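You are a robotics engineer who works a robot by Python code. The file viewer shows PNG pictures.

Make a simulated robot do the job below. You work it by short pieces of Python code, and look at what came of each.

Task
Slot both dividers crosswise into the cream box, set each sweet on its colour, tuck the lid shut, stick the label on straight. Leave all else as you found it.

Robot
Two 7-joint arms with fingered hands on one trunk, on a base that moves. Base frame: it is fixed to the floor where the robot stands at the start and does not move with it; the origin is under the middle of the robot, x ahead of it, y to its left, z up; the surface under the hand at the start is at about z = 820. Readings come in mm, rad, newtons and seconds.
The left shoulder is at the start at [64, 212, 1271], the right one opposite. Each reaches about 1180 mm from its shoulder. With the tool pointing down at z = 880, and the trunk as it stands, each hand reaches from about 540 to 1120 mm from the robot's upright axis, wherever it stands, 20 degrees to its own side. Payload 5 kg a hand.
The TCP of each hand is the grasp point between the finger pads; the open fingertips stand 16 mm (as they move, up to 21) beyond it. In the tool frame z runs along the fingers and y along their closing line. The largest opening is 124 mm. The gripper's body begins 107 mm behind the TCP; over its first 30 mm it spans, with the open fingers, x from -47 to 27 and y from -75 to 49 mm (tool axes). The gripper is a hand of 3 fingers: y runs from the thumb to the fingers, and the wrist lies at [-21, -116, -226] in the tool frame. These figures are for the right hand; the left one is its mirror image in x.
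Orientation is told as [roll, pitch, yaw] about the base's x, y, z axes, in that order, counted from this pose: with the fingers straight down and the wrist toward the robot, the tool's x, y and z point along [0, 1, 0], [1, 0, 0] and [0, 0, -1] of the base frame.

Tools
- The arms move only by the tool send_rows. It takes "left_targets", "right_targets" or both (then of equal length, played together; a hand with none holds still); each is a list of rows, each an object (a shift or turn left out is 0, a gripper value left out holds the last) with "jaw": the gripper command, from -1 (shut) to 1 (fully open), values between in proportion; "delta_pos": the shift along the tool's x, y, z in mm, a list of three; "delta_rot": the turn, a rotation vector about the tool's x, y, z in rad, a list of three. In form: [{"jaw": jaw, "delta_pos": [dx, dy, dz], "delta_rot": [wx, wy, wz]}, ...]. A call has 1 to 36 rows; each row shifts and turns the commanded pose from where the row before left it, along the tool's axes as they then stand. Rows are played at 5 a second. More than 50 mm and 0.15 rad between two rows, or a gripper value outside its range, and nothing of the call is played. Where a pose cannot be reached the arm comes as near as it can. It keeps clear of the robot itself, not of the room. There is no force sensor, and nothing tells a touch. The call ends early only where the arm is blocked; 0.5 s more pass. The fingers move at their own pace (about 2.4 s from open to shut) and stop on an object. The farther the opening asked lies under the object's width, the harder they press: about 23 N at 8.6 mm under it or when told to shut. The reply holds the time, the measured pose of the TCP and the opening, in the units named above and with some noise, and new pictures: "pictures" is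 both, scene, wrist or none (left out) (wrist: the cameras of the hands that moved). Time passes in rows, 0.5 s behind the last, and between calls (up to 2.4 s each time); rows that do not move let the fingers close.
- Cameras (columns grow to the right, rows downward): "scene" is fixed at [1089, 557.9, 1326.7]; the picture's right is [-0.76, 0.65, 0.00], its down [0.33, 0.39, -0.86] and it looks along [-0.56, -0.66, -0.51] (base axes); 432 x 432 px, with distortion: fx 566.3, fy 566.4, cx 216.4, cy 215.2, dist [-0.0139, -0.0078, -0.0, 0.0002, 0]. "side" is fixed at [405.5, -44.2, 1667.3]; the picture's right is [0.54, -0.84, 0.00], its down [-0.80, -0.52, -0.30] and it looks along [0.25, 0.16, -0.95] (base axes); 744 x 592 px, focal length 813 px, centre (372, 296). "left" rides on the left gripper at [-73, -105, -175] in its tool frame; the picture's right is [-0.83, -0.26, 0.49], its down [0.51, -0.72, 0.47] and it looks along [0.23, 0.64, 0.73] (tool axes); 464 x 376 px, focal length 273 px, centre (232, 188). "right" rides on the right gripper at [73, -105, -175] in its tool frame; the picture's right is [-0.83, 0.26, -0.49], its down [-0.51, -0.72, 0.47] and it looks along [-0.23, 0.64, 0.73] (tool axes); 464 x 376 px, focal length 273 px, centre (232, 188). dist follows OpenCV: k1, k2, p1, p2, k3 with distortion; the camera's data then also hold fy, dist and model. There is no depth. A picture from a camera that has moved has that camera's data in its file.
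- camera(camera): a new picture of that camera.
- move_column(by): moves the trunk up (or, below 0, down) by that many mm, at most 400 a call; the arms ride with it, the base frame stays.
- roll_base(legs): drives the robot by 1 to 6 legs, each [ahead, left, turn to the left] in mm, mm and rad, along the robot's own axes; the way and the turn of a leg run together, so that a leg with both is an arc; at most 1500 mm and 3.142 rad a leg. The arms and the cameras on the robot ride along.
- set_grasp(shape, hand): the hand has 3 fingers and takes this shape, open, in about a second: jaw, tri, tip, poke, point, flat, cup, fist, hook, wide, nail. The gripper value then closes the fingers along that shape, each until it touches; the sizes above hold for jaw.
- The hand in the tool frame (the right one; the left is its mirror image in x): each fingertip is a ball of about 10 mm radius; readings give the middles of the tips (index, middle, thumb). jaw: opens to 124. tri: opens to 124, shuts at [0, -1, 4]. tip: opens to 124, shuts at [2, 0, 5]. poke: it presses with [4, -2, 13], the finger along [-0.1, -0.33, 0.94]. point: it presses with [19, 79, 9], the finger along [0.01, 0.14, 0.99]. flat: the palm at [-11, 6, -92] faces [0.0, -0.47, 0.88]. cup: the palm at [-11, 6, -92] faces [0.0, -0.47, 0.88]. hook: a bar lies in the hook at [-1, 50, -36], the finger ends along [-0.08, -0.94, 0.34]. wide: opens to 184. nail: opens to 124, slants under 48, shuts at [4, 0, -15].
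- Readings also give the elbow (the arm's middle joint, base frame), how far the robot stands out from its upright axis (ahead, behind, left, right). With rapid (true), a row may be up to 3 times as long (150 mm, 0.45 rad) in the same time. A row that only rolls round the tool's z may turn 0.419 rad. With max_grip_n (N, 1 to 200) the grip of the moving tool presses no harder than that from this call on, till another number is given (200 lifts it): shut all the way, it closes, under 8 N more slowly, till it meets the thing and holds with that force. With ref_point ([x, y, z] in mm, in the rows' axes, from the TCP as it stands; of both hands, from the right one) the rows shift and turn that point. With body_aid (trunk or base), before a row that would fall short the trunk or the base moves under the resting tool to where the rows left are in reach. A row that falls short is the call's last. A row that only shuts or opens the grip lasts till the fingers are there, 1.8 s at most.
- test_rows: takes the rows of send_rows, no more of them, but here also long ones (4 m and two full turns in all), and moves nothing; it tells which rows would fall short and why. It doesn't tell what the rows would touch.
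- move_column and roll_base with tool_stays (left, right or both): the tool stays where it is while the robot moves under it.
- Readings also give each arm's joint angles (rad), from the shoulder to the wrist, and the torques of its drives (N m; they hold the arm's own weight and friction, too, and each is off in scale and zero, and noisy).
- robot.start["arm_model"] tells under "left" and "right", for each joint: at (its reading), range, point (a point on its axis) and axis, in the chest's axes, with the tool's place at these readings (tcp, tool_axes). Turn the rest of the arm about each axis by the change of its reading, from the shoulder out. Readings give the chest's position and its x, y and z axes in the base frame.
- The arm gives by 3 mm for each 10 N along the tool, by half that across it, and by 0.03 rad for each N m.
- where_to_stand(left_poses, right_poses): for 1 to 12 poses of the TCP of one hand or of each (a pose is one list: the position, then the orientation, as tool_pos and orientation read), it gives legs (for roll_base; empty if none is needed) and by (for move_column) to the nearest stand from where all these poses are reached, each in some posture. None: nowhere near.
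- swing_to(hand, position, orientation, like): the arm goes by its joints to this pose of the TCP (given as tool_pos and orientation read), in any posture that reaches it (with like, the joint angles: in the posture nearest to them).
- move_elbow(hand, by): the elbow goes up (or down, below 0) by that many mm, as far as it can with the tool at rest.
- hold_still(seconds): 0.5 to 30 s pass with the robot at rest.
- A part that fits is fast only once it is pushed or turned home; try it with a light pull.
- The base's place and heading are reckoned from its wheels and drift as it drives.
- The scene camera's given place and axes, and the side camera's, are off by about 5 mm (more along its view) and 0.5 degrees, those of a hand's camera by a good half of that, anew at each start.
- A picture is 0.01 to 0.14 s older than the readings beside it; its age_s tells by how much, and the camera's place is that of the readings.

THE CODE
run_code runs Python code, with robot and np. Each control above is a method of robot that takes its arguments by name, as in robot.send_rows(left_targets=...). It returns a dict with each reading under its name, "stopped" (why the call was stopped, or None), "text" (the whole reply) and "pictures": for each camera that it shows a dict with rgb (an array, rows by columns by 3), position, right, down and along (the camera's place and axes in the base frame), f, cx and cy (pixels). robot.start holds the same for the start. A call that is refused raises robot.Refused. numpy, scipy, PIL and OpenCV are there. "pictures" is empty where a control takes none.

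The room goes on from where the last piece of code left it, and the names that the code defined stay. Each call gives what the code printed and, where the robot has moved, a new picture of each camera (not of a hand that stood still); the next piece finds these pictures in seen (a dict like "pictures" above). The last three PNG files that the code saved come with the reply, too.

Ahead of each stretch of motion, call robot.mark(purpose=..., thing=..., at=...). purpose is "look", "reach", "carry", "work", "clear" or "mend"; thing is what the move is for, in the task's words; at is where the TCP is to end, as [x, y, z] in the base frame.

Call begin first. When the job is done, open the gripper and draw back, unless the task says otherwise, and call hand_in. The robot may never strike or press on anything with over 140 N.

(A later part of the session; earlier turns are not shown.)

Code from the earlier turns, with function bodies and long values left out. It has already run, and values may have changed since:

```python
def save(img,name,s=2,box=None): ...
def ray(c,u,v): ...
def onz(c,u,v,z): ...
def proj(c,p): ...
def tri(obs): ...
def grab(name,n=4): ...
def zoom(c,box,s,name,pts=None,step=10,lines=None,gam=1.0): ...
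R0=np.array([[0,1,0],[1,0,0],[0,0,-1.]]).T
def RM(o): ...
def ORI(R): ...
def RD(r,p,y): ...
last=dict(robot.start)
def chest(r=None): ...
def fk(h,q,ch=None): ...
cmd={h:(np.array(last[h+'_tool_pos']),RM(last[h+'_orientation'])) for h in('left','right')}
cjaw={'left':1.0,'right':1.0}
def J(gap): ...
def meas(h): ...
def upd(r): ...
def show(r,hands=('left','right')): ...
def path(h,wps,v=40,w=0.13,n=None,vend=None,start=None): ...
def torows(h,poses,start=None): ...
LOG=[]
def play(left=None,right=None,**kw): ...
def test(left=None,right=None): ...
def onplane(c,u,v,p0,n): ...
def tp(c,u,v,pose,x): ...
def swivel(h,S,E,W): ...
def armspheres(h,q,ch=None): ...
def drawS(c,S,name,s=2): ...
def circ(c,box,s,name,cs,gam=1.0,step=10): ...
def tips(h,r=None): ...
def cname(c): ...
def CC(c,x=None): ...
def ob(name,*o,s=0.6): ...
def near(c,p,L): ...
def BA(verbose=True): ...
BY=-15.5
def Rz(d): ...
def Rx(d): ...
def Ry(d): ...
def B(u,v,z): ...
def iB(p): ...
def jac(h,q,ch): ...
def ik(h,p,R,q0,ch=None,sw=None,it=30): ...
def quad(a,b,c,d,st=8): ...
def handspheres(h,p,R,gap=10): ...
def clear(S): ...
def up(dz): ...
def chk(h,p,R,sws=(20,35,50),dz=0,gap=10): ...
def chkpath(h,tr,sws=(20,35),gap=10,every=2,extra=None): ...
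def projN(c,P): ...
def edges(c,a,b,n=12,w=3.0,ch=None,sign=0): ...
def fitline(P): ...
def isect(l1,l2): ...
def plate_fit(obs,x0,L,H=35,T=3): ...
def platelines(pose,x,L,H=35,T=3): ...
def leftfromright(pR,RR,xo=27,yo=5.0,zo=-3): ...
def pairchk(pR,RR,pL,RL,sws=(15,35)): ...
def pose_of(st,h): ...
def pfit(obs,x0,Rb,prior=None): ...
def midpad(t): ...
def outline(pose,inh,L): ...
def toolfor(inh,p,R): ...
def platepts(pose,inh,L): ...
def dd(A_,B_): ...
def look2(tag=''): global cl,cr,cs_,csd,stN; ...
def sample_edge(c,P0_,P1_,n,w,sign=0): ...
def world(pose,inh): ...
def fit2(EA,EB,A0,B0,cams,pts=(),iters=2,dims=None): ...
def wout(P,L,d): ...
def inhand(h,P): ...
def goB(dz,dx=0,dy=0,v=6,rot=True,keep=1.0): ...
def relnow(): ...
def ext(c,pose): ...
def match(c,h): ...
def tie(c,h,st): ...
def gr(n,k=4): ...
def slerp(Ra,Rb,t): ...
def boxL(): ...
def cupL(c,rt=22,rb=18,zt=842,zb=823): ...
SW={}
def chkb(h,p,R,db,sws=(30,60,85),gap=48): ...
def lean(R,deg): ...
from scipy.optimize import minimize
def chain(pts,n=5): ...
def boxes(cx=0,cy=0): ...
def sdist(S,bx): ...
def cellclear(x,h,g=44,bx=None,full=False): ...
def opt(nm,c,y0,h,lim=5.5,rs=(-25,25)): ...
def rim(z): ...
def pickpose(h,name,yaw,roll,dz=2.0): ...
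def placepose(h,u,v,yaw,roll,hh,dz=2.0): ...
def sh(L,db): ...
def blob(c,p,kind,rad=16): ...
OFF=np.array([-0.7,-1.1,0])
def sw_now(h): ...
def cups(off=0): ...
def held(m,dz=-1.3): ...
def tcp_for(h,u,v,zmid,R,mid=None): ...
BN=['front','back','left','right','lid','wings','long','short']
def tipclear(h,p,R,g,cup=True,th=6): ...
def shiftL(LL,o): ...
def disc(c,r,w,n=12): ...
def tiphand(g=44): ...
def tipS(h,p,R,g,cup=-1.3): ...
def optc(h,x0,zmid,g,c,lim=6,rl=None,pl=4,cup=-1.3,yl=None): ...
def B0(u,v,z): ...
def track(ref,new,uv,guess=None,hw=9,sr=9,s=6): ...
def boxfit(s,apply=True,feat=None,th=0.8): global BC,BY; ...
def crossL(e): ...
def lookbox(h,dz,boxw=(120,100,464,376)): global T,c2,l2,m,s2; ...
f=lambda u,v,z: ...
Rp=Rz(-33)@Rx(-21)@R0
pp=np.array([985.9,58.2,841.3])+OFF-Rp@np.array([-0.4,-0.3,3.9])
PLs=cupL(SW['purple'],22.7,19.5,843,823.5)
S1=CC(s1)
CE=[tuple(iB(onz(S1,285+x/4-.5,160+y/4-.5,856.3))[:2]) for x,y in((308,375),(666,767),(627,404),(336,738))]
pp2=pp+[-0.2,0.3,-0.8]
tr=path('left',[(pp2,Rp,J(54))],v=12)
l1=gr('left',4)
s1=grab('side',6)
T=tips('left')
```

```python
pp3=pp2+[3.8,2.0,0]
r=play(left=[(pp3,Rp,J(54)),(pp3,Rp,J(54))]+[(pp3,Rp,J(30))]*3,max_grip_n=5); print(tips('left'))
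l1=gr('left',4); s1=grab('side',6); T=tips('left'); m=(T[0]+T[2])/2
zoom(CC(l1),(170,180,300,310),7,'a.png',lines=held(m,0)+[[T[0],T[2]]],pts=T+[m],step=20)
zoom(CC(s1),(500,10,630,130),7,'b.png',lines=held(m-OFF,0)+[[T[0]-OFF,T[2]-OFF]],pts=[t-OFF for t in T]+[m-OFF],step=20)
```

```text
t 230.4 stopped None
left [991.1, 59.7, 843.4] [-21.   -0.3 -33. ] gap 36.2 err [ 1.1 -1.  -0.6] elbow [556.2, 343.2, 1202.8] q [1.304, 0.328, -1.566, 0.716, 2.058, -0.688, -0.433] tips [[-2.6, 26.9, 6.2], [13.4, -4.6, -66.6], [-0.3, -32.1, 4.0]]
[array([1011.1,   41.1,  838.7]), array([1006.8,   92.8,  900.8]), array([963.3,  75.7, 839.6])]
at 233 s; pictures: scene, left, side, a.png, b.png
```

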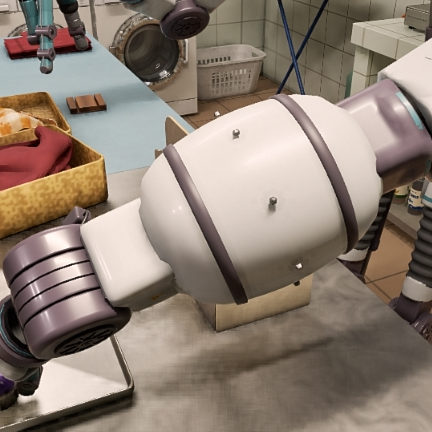

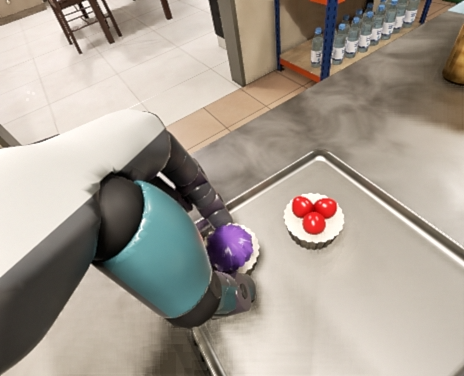

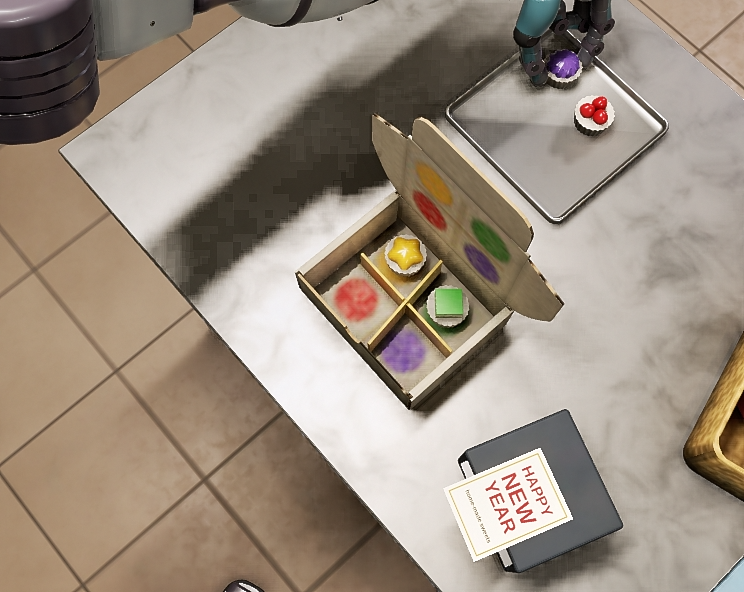

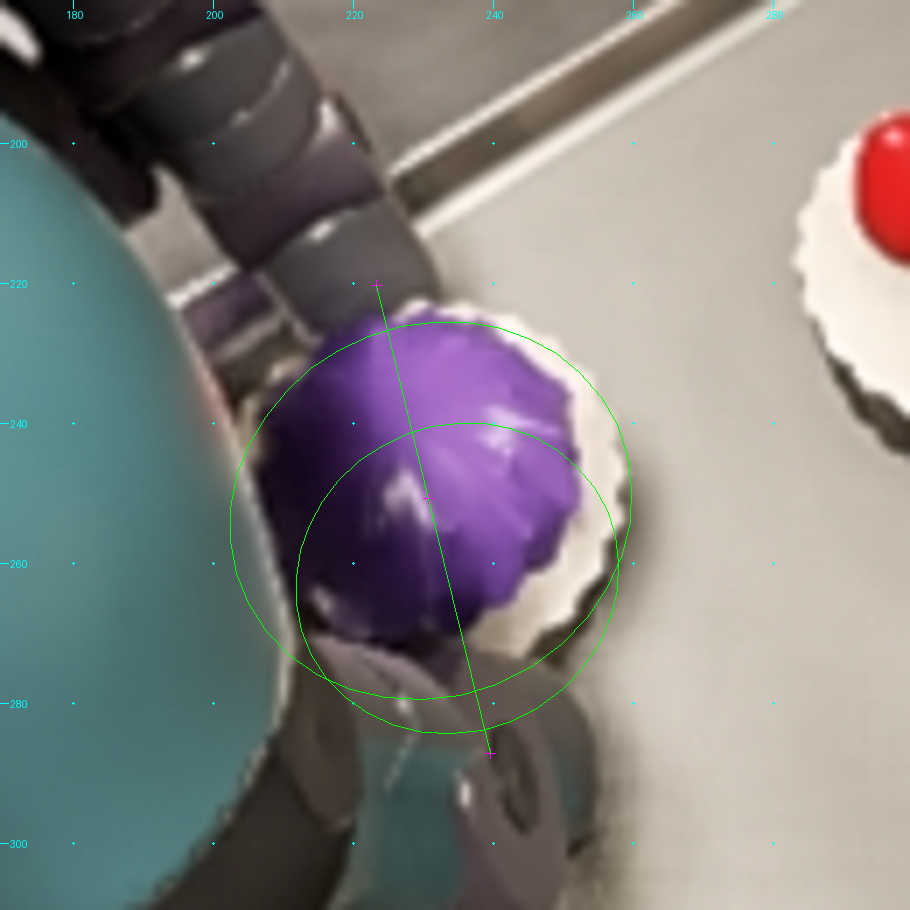

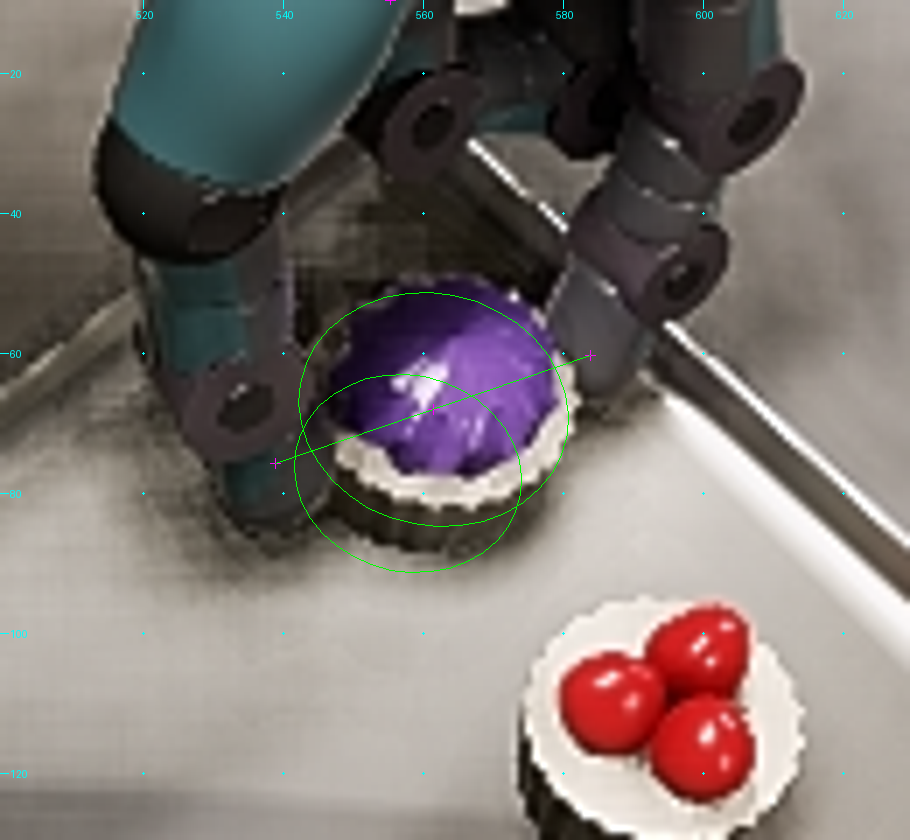

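```python
def ddiv(S,a,b):
    a=np.array(a,float);b=np.array(b,float);L=np.linalg.norm(b-a);t=(b-a)/L;n=np.array([-t[1],t[0]]);c=(a+b)/2
    Q=np.c_[(S[:,:2]-c)@t,(S[:,:2]-c)@n,S[:,2:]]
    return sdist(Q,np.array([[-L/2,L/2,-1.5,1.5,815,856.3]]))[:,0]
def alld(S,ce=None):
    ce=ce or CE
    return np.r_[sdist(S,boxes()[:6]).min(0),ddiv(S,ce[0],ce[1]).min(),ddiv(S,ce[2],ce[3]).min()]
def tipclear(h,p,R,g,cup=True,th=6,ce=None):
    return {n:round(float(x),1) for n,x in zip(BN,alld(tipS(h,p,R,g,cup),ce)) if x<th}
def optc(h,x0,zmid,g,c,lim=6,rl=None,pl=4,cup=-1.3,yl=None,ce=None):
    def mk(x):
        R=Rz(BY)@Rz(x[2])@Ry(x[3])@Rx(x[4])@R0; return tcp_for(h,x[0],x[1],zmid,R),R
    def f(x):
        p,R=mk(x); d=alld(tipS(h,p,R,g,cup),ce)
        return np.log(np.exp(-d*1.5).sum())/1.5+max(0,np.hypot(x[0]-c[0],x[1]-c[1])-lim)+max(0,abs(x[3])-pl)+(0 if rl is None else max(0,rl[0]-x[4],x[4]-rl[1]))+(0 if yl is None else max(0,yl[0]-x[2],x[2]-yl[1]))
    s=minimize(f,x0,method='Nelder-Mead',options=dict(maxiter=600,initial_simplex=np.array(x0)+np.vstack([np.zeros(5),np.diag([2,2,4,2,4])])))
    p,R=mk(s.x); print(zmid,g,s.x,tipclear(h,p,R,g,cup,ce=ce)); return s.x
CE0=[(1,70.5),(1,-70.5),(61,0),(-59,0)]
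for zm in(872,864,858,852): optc('left',[-34,-45,-45,0,-21],zm,39,(-32,-44),lim=10,rl=(-24,-18),cup=4,pl=2)
for zm in(852,848,844):
    for g in (39,44): optc('left',[-34,-41,-48,0,-21],zm,g,(-32,-38),lim=8,rl=(-24,-18),cup=4,ce=CE0,pl=2)
```

```text
872 39 [-30.1 -37.1 -49.8   2.  -18.7] {}
864 39 [-31.9 -46.6 -41.6  -2.  -24. ] {'front': 2.7, 'right': 2.8, 'long': 2.6, 'short': 2.8}
858 39 [-34.9 -46.  -41.4   2.  -24. ] {'front': -0.3, 'right': 0.5, 'long': 0.1, 'short': 0.4}
852 39 [-34.7 -47.6 -40.4  -1.3 -18.6] {'front': -2.5, 'right': -1.1, 'long': -1.6, 'short': -1.2}
852 39 [-35.6 -39.9 -50.2   2.  -24. ] {'front': 2.0, 'right': 1.8, 'long': 1.9, 'short': 1.6}
852 44 [-35.3 -40.3 -49.8   1.  -24. ] {'front': 0.4, 'right': 0.2, 'long': 0.4, 'short': 0.2}
848 39 [-34.7 -42.2 -49.2  -1.6 -22.6] {'front': 0.8, 'right': 0.7, 'long': 0.6, 'short': 0.5}
848 44 [-35.2 -42.5 -48.9  -1.3 -24. ] {'front': -0.7, 'right': -0.9, 'long': -0.7, 'short': -0.9}
844 39 [-36.  -41.7 -48.5   2.  -22.8] {'front': 0.2, 'right': 0.6, 'long': -2.4, 'short': -0.3}
844 44 [-36.7 -41.4 -49.6   2.  -22.2] {'front': -1.4, 'right': -1.4, 'long': -2.5, 'short': -1.7}
at 233 s; pictures: none, as the robot has not moved
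```

```python
MP=np.array([-1.2,-2.0,5.0])
Qp1=Rz(BY)@Rz(-43)@Rx(-22)@R0; Qp2=Rz(BY)@Rz(-49)@Rx(-23)@R0
p,R=cmd['left']
wp=[(p+[-1,1,18],R,None,9),((965,125,900),Rz(-36)@Rx(-21)@R0,None,30),((840,255,922),Rz(-45)@Rx(-21)@R0,None),(B(10,240,925),Rz(-54)@Rx(-21)@R0,None),(B(-40,130,925),Qp1,None),(tcp_for('left',-36,-25,912,Qp1,MP),Qp1,None,32),(tcp_for('left',-32.5,-45,886,Qp1,MP),Qp1,None,16)]
tr=path('left',wp,v=42); print(len(tr))
for p,R,j in tr: print(np.round(iB(p)),tipclear('left',p,R,39,4,th=30))
chkpath('left',tr,sws=(40,60,80),gap=39)
test(left=tr+[(tcp_for('left',-35,-39,849,Qp2,MP),Qp2,None)])
```

```text
24
[337.  92. 847.] {}
[337.  92. 853.] {}
[336.  93. 864.] {}
[325. 108. 879.] {}
[306. 134. 895.] {}
[285. 158. 904.] {}
[254. 182. 910.] {}
[217. 206. 916.] {}
[177. 226. 920.] {}
[138. 238. 922.] {}
[ 97. 243. 923.] {}
[ 52. 245. 925.] {}
[ 14. 241. 925.] {}
[-13. 219. 925.] {}
[-31. 176. 925.] {}
[-40. 133. 925.] {}
[-41.  98. 925.] {'front': 27.5, 'left': 26.3, 'wings': 29.3}
[-41.  61. 924.] {'front': 26.2, 'left': 25.3, 'lid': 24.4, 'wings': 28.3}
[-39.  26. 922.] {'front': 25.3, 'lid': 22.2, 'wings': 25.6}
[-36.  -4. 920.] {'front': 24.3, 'lid': 19.3, 'wings': 22.0}
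[-33. -24. 916.] {'front': 23.1, 'lid': 16.7, 'wings': 18.4}
[-31. -37. 908.] {'front': 18.1, 'right': 24.1, 'lid': 14.6, 'wings': 14.7}
[-30. -44. 896.] {'front': 9.4, 'right': 10.9, 'lid': 13.4, 'wings': 13.4, 'long': 23.8, 'short': 24.9}
[-29. -45. 890.] {'front': 6.2, 'right': 5.7, 'lid': 13.0, 'wings': 13.0, 'long': 18.1, 'short': 21.1}
left sw 40 arm {'lid': 39} e 0.0
left sw 60 arm {'lid': 53} e 0.0
left sw 80 arm {'lid': 53} e 0.0
left hand {'table': 7, 'lid': 13, 'walls': 6}
every row is in reach
left fingertips at the last pose, as now bent (base frame): [[606.0, 10.0, 849.0], [633.0, 56.0, 912.0], [584.0, 65.0, 850.0]]
at 236 s; pictures: scene, side
```

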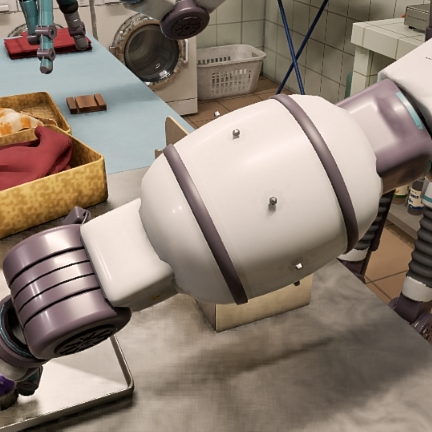

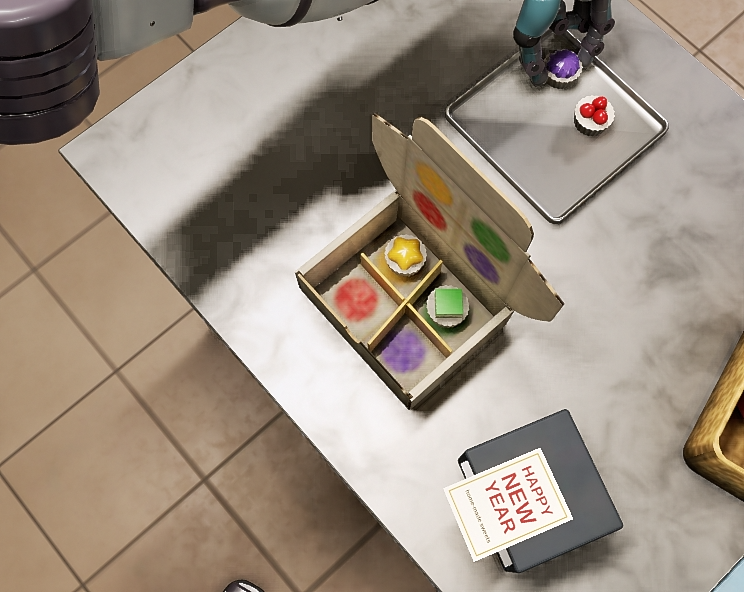

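```python
robot.mark(purpose='carry',thing='purple sweet',at=[float(x) for x in tcp_for('left',-35,-39,849,Qp2,MP)])
r=play(left=tr); print('swivel',sw_now('left'))
lookbox('left',4,(100,100,444,376))
```

```text
t 241.4 stopped None
left [599.3, 28.8, 891.1] [-22.    0.1 -59. ] gap 39.4 err [-0.3 -0.9  0.9] elbow [445.9, 552.9, 1248.8] q [1.326, 0.845, -1.759, 1.943, 1.539, -0.562, 0.038] tips [[-0.9, 27.1, 5.7], [13.3, -2.8, -69.3], [-0.3, -32.1, 4.0]]
swivel 95
mid [-32.5 -45.1 886.8] [array([-11.2, -65.7, 886.1]), array([ -4.9, -15.2, 950.4]), array([-53.7, -24.5, 887.5])] [29.32, 7.62, 13.15, 8.14, 0.77, 1.47, 0.0]
at 245 s; pictures: scene, left, side, a.png, b.png, c.png
```

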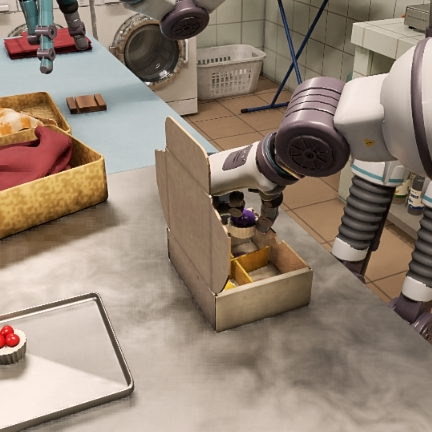

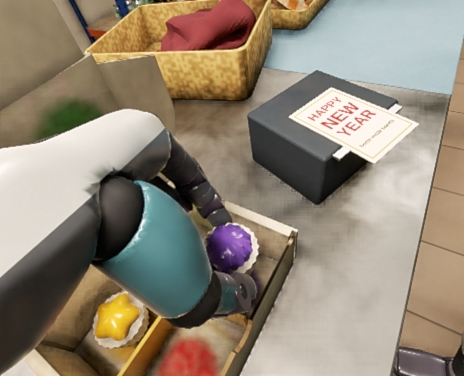

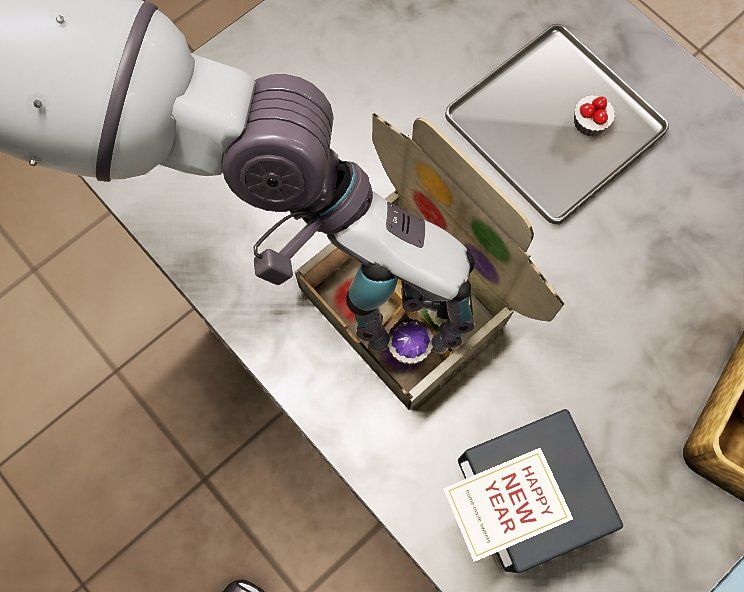

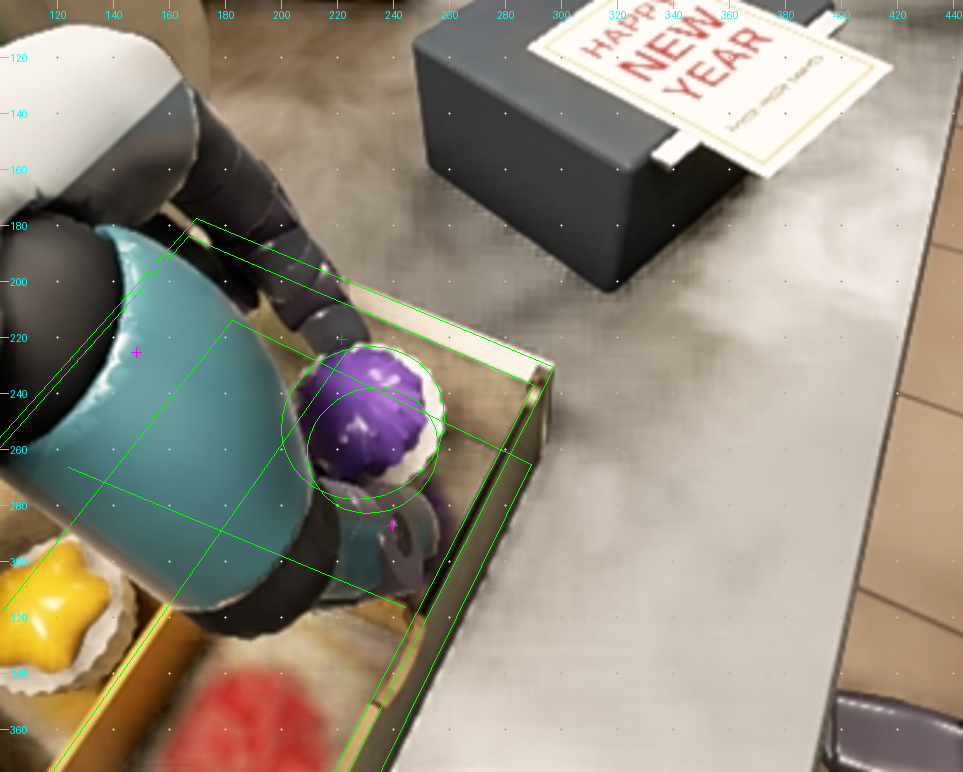

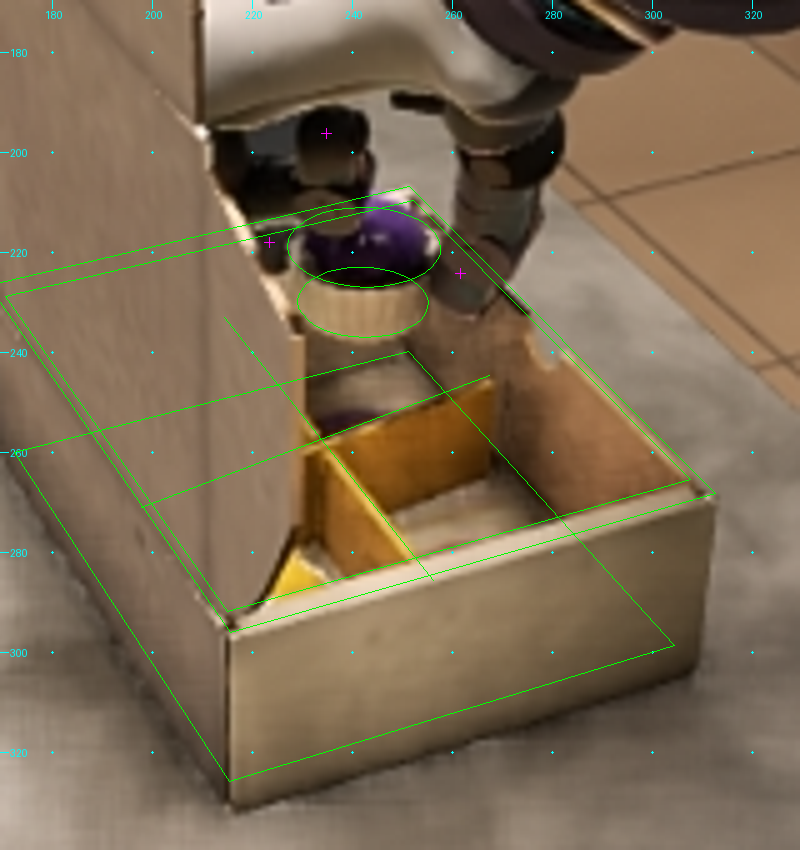

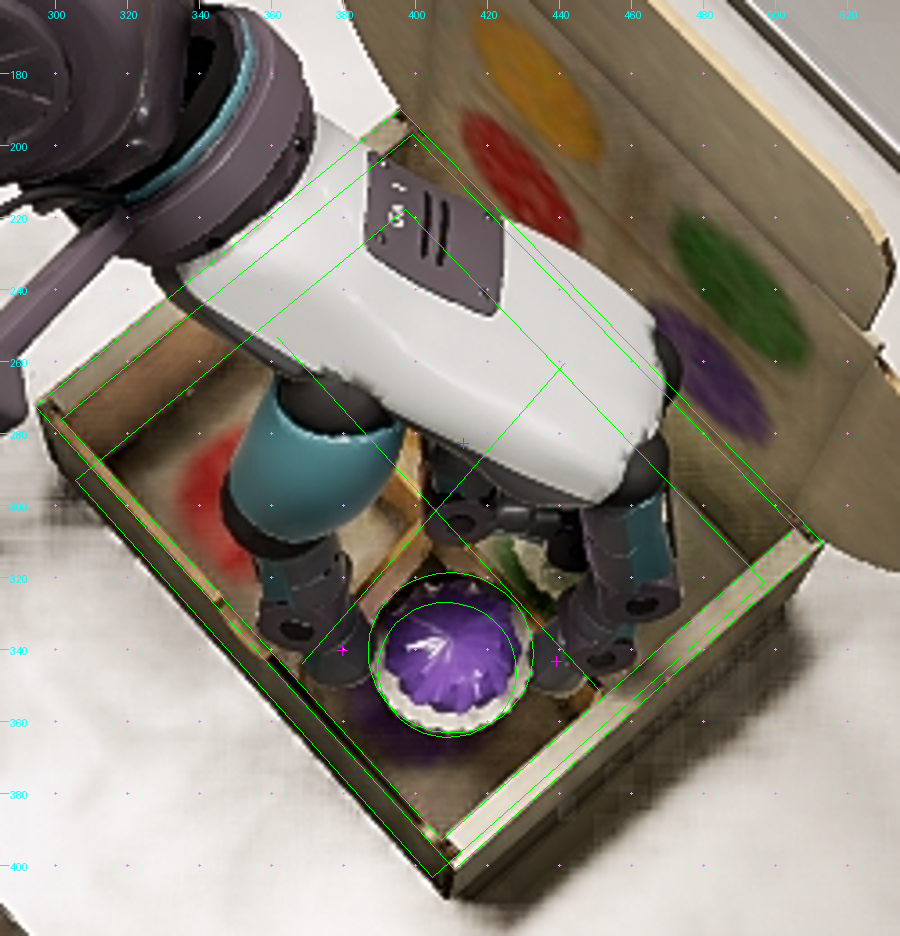

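```python
wpz=[(-32.5,-45.5,868,Qp1,9),(-33.8,-46,859,Qp1,5),(-35,-39.5,854,Qp2,3.5),(-35.2,-39.5,847.5,Qp2,4)]
for u,v,z,R,s in wpz: print(tipclear('left',tcp_for('left',u,v,z,R),R,38.5,4))
tr=path('left',[(tcp_for('left',u,v,z,R,MP),R,None,s) for u,v,z,R,s in wpz]); print(len(tr))
r=play(left=tr)
lookbox('left',4,(100,100,444,376))
```

```text
{'front': 3.2, 'right': 3.7, 'long': 5.7, 'short': 5.0}
{'front': -0.4, 'right': -0.3, 'long': 1.4, 'short': 0.2}
{'front': 1.1, 'right': 3.2, 'long': 1.7, 'short': -8.5}
{'front': 0.9, 'right': 3.2, 'long': -1.5, 'short': -11.9}
10
t 249.5 stopped None
left [597.4, 36.7, 851.0] [-22.9   0.  -65. ] gap 39.3 err [-1.1  1.3 -0.6] elbow [445.0, 541.9, 1222.2] q [1.26, 0.805, -1.744, 1.834, 1.716, -0.595, -0.246] tips [[-0.9, 27.1, 5.7], [13.3, -2.8, -69.3], [-0.3, -32.1, 4.0]]
mid [-36.5 -37.7 846.8] [array([-17.6, -60.5, 846.1]), array([ -5.2, -10.2, 909.7]), array([-55.4, -15. , 847.4])] [30.55, 7.95, 13.09, 8.65, 0.95, 1.12, -0.02]
at 253 s; pictures: scene, left, side, a.png, b.png, c.png
```

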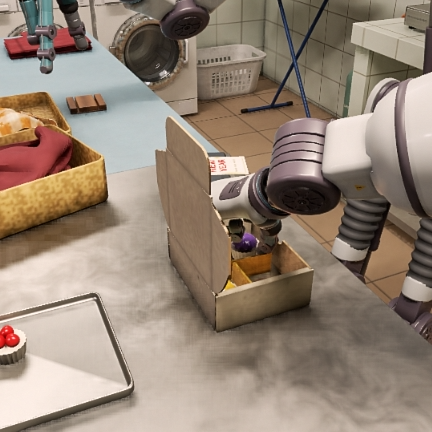

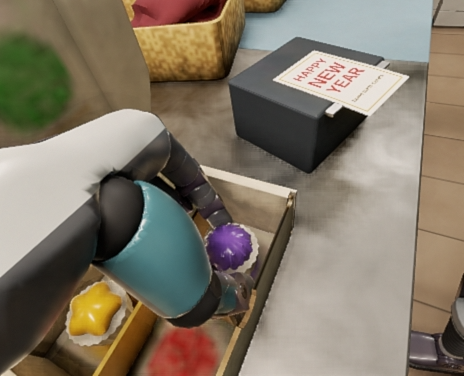

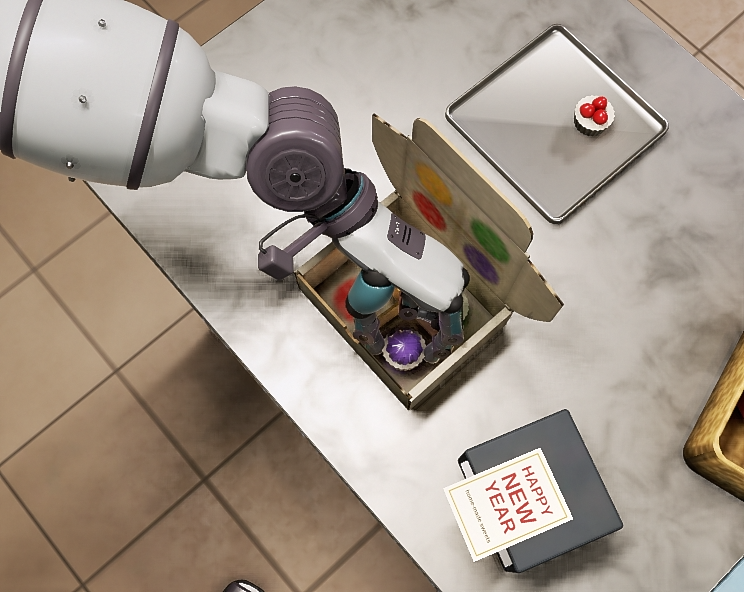

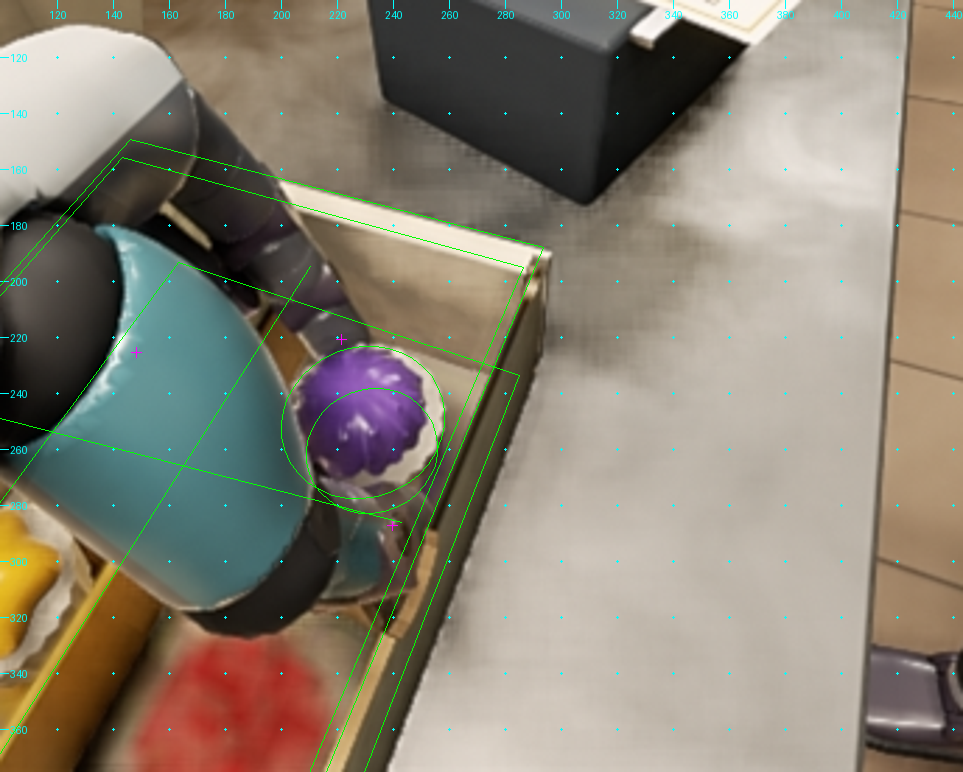

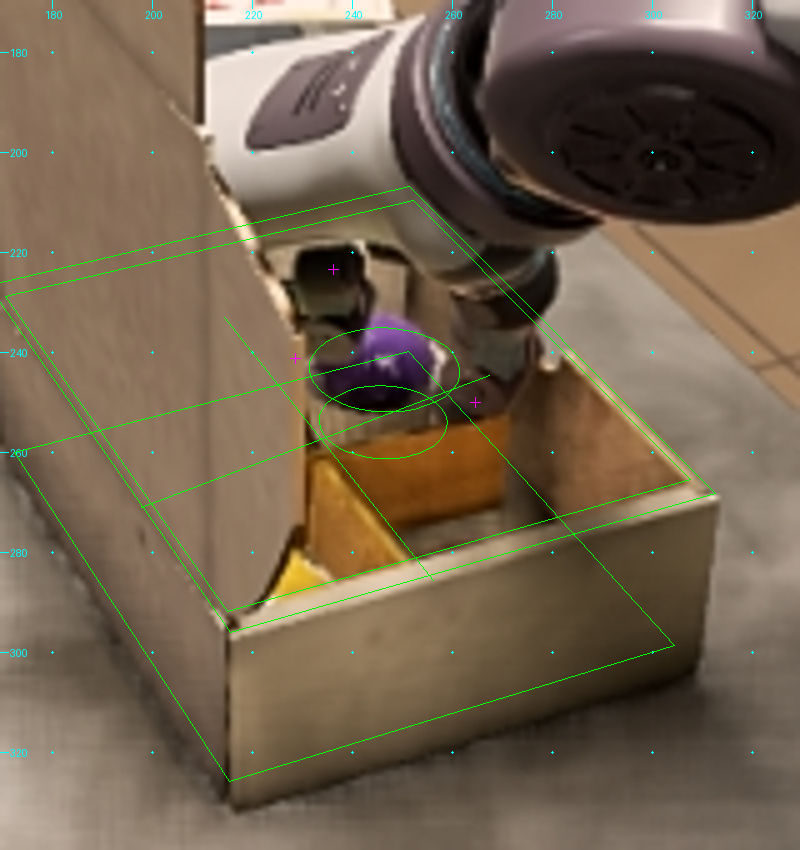

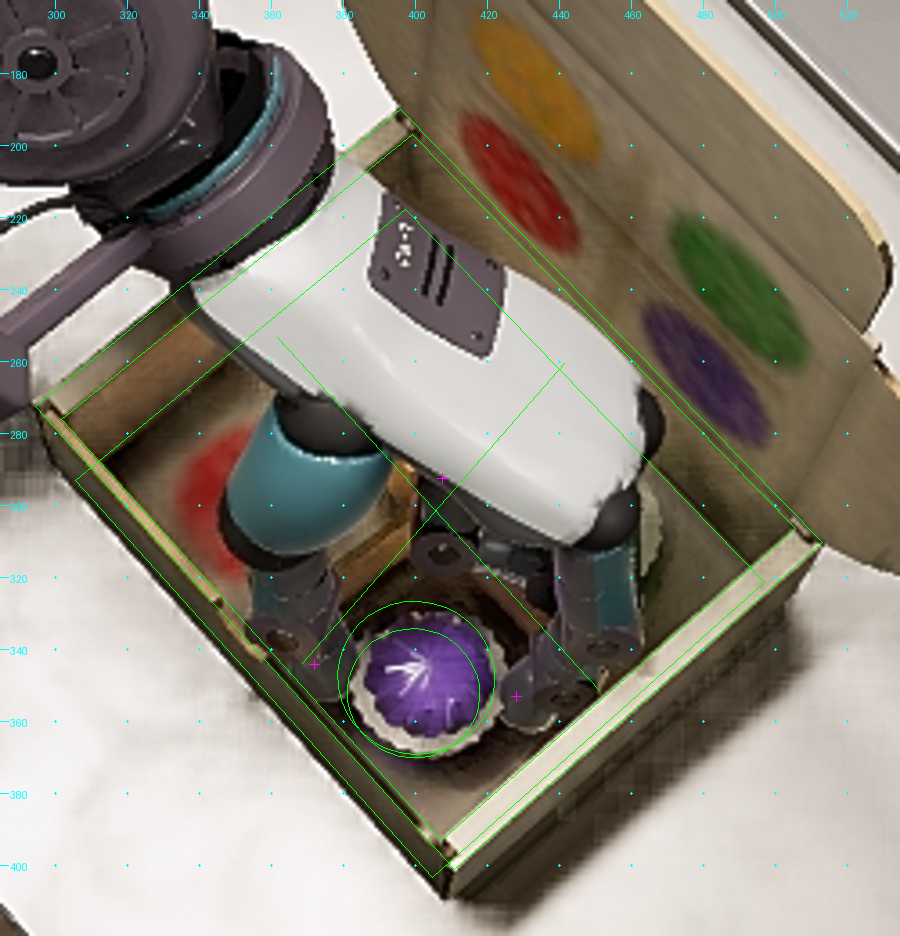

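```python
p1=tcp_for('left',-34.7,-39.8,846.3,Qp2,MP)
r=play(left=[(p1,Qp2,None),(p1,Qp2,J(45.5)),(p1,Qp2,J(45.5))])
lookbox('left',4,(100,100,444,376))
s3=grab('side',8); r3=gr('right',6)
zoom(CC(s3),(565,85,625,145),14,'b.png',step=10)
```

```text
t 256.7 stopped None
left [598.5, 35.9, 851.5] [-22.9   0.1 -65. ] gap 43.1 err [-0.4  1.   1.1] elbow [447.3, 538.4, 1225.2] q [1.26, 0.805, -1.744, 1.833, 1.716, -0.595, -0.244] tips [[-1.0, 32.7, 6.3], [12.5, -4.2, -64.9], [-0.1, -36.4, 4.4]]
mid [-34.9 -38.8 846.8] [array([-12.9, -65.4, 846.1]), array([ -6.7, -11.3, 906.4]), array([-57. , -12.2, 847.5])] [30.71, 8.52, 12.79, 8.73, 1.04, 0.97, -0.06]
at 266 s; pictures: scene, left, side, a.png, c.png, b.png
```

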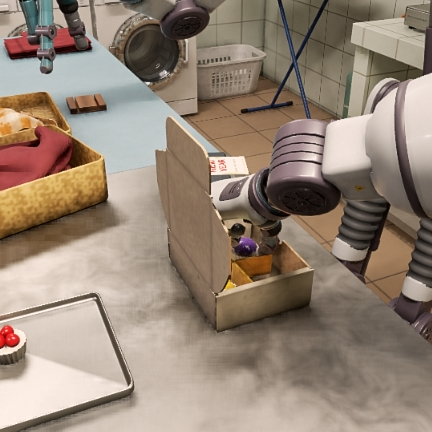

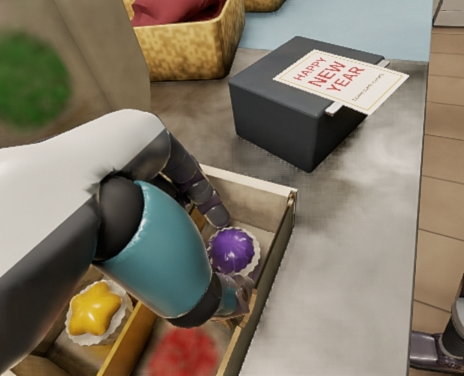

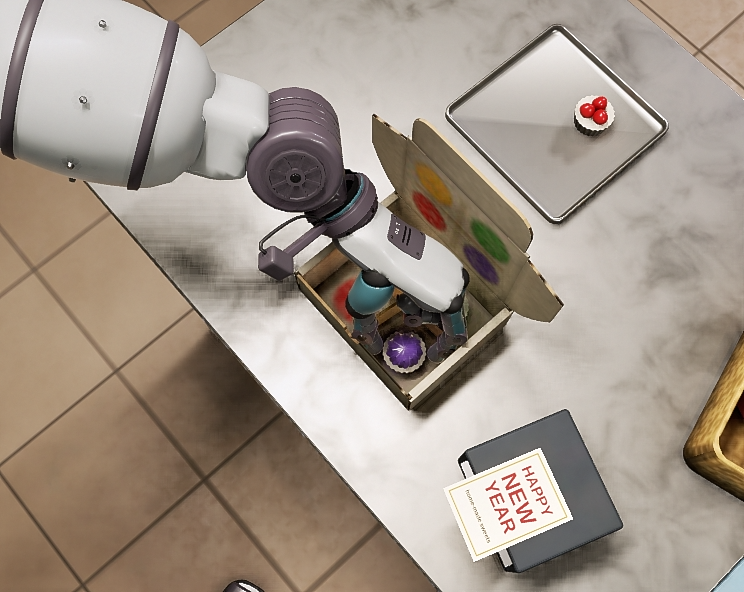

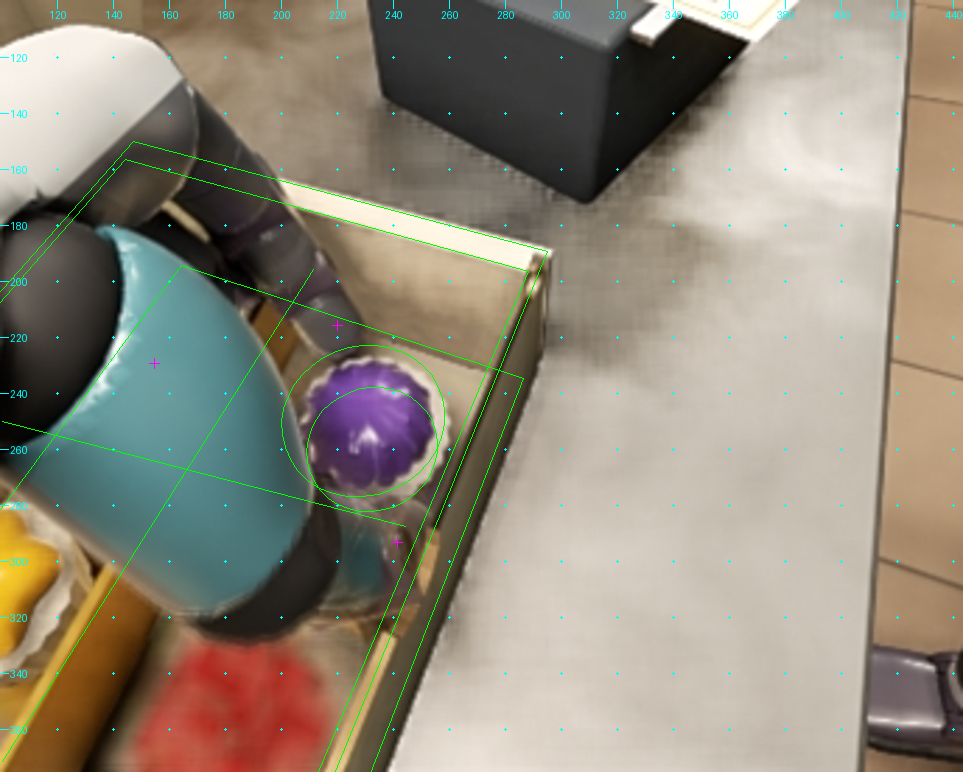

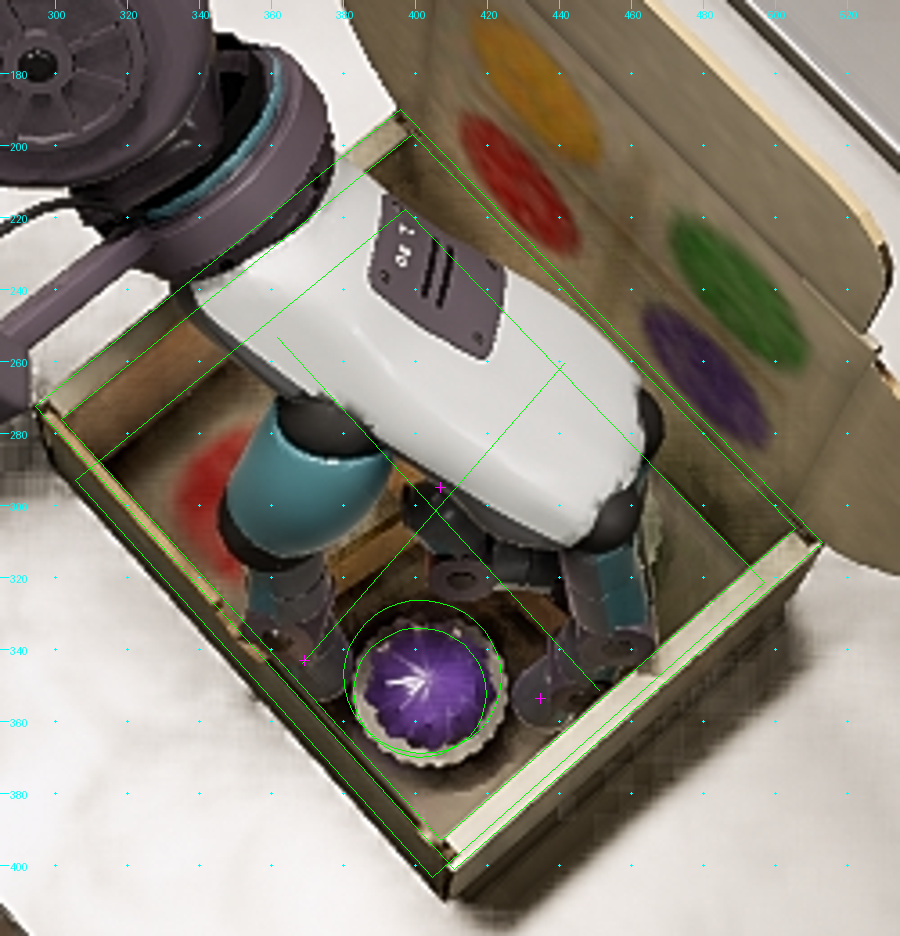

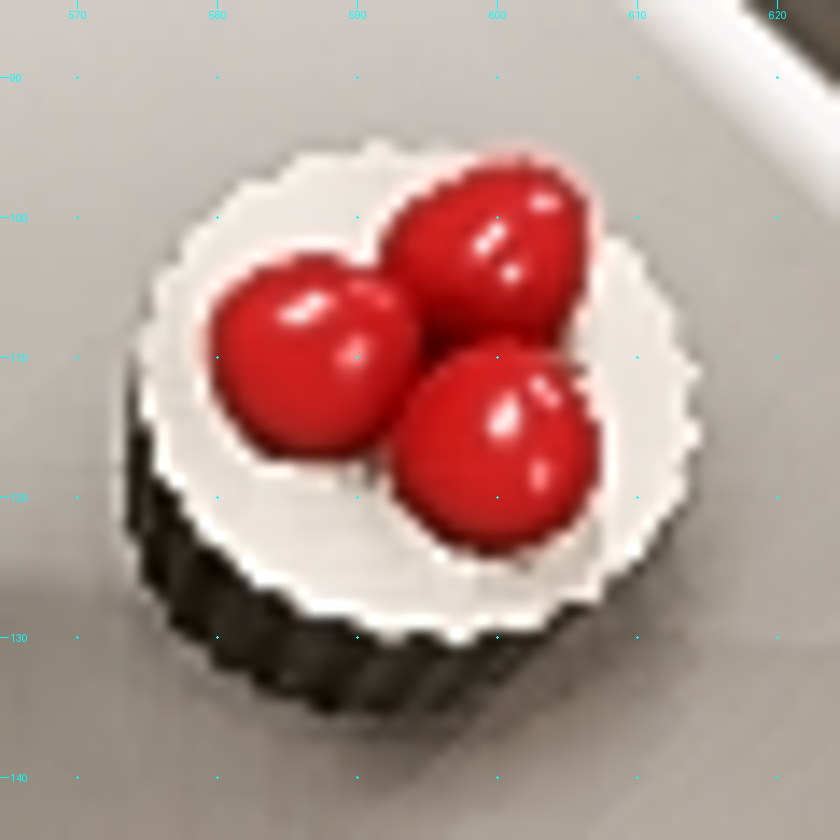

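```python
RC=onz(CC(s3),594.3,112.6,843); print(RC, onz(CC(r3),*blob(r3,np.r_[RC[:2],850],'red',12),850.2)); SW['red']=RC
cmd['right']=meas('right'); cjaw['right']=1
Rr=Rz(45)@Rx(21)@R0; pr=np.r_[RC[:2],842.5]+OFF-Rr@np.array([0.4,-0.8,4.2])
trR=path('right',[((860,-130,985),Rz(44)@Rx(18)@R0,J(62)),(pr+[0,0,38],Rr,J(56),30)],v=42)
fl=lambda u,v,z:tcp_for('left',u,v,z,Qp2,MP)
trL=path('left',[(fl(-34.5,-40,858),Qp2,J(40),6),(fl(-34,-38,885),Qp2,J(40),16),(fl(-38,0,925),Qp2,J(40),32),(B(-40,200,985),Rz(-80)@Rx(-8)@R0,J(44)),(B(-25,270,1020),Rz(-90)@R0,J(44))],v=45)
print(len(trR),len(trL))
for p,R,j in trL: print(np.round(iB(p)),tipclear('left',p,R,(j+1)*62,None,th=20,ce=CE0))
chkpath('right',trR+[(pr,Rr,None)],sws=(30,45,60),gap=56)
n=max(len(trR),len(trL)); pad=lambda t,n:t+[t[-1]]*(n-len(t))
test(left=pad(trL,n+1),right=pad(trR,n)+[(pr,Rr,None)]); print(sw_now('right'))
```

```text
[953.6  -1.1 843. ] [952.8   1.2 850.2]
15 14
[-31. -41. 851.] {'front': 1.4, 'right': 0.3, 'lid': 13.0, 'wings': 13.0, 'long': -3.0, 'short': -2.3}
[-31. -41. 855.] {'front': 2.2, 'right': 1.1, 'lid': 12.9, 'wings': 12.9, 'long': -0.7, 'short': 0.7}
[-31. -41. 863.] {'front': 3.3, 'right': 1.5, 'lid': 12.8, 'wings': 12.8, 'long': 3.8, 'short': 5.0}
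[-31. -40. 878.] {'front': 4.8, 'right': 6.7, 'lid': 12.5, 'wings': 12.5, 'long': 12.5, 'short': 12.6}
[-31. -36. 897.] {'front': 10.0, 'right': 15.3, 'lid': 12.5, 'wings': 12.5}
[-33. -13. 920.] {'lid': 15.0, 'wings': 17.9}
[-36.  15. 937.] {'lid': 18.0}
[-39.  53. 949.] {}
[-41.  97. 959.] {}
[-42. 143. 969.] {}
[-41. 187. 980.] {}
[-36. 225. 996.] {}
[ -29.  255. 1012.] {}
[ -25.  270. 1020.] {}
right sw 30 arm {'lid': 75, 'basket': 60} e 0.0
right sw 45 arm {'basket': 66} e 0.0
right sw 60 arm {'basket': 78} e 0.0
right hand {'table': 9}
every row is in reach
left fingertips at the last pose, as now bent (base frame): [[690.0, 299.0, 1016.0], [703.0, 337.0, 1078.0], [690.0, 366.0, 1017.0]]
right fingertips at the last pose, as now bent (base frame): [[1004.0, 47.0, 842.0], [975.0, -29.0, 893.0], [904.0, -54.0, 844.0]]
43
at 268 s; pictures: scene, side
```

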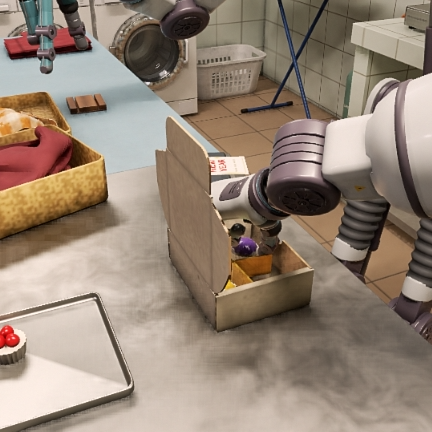

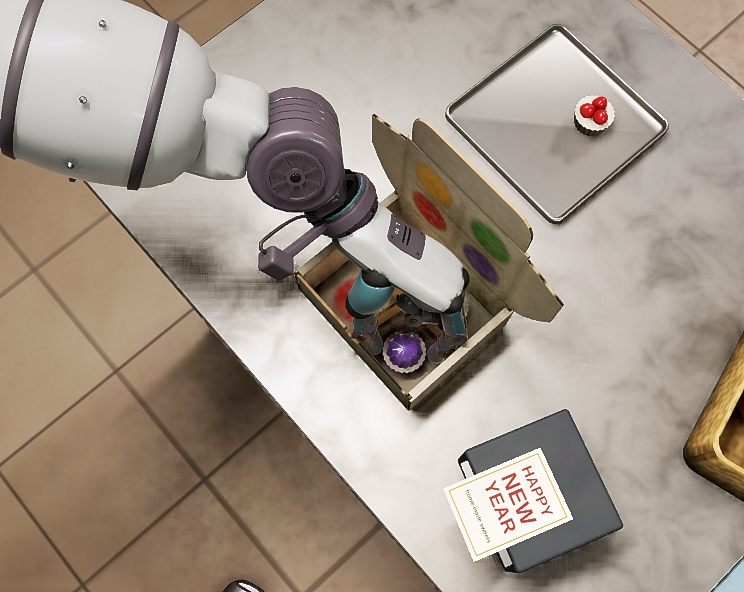

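```python
trL=path('left',[(fl(-34.5,-39.5,858),Qp2,None,6),(fl(-33.5,-36.5,885),Qp2,None,16),(fl(-38,0,925),Qp2,None,32),(B(-40,200,985),Rz(-80)@Rx(-8)@R0,None),(B(-25,270,1020),Rz(-90)@R0,None)],v=45)
robot.mark(purpose='reach',thing='red sweet',at=[float(x) for x in pr])
r=play(left=trL,right=trR,max_grip_n=5); print('swivel',sw_now('right'))
r1=gr('right',4); s1=grab('side',6); c1=grab('scene',4)
T=tips('right'); print(T)
PLs=cupL(RC,22.7,19.5,843,823.5)
zoom(CC(r1),(130,140,330,340),4.5,'a.png',lines=shiftL(PLs,OFF)+[[t,t-[0,0,38]] for t in (T[0],T[2])],pts=T,step=20)
zoom(CC(s1),(530,30,680,180),5,'b.png',lines=PLs+[[t-OFF,t-OFF-[0,0,38]] for t in (T[0],T[2])],pts=[t-OFF for t in T],step=20)
boxfit(s1)
zoom(CC(s1),(285,160,535,420),4,'c.png',lines=boxL(),step=20)
```

```text
t 271.9 stopped None
left [692.1, 332.5, 1022.7] [  0.1  -0.1 -90. ] gap 44.1 err [1.5 0.8 2.7] elbow [328.0, 653.9, 1323.7] q [1.421, 1.194, -1.51, 1.758, 2.044, -1.1, -1.196] tips [[0.3, 33.6, 5.0], [13.1, -4.8, -56.9], [-0.7, -34.0, 3.8]]
right [956.6, -3.5, 882.6] [21.1  0.  45. ] gap 56.7 err [ 1.8 -0.5 -1.7] elbow [511.5, -249.6, 1097.1] q [0.997, 0.133, -0.476, 0.82, 1.075, -1.227, -0.517] tips [[0.3, 38.2, 5.2], [-12.9, -3.6, -56.9], [-0.6, -38.5, 3.9]]
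swivel 27
[array([982.1,  25. , 877.9]), array([977.1, -29. , 931. ]), array([928.8, -30.1, 878.7])]
(-70, 88, 879) 0.97 [-1. -0.  0.]
(-70, -88, 879) 0.98 [-0.8 -0.2  0. ]
(69, 88, 879) 0.98 [-0.7 -0.1  0. ]
(69, -88, 879) 0.87 [-0.9 -0.2 -0. ]
(-69, 0, 874) 0.87 [-1.   0.2  0. ]
box [639.5  65.5 -16. ] res 0.27641015419744974
at 272 s; pictures: scene, right, left, side, a.png, b.png, c.png
```

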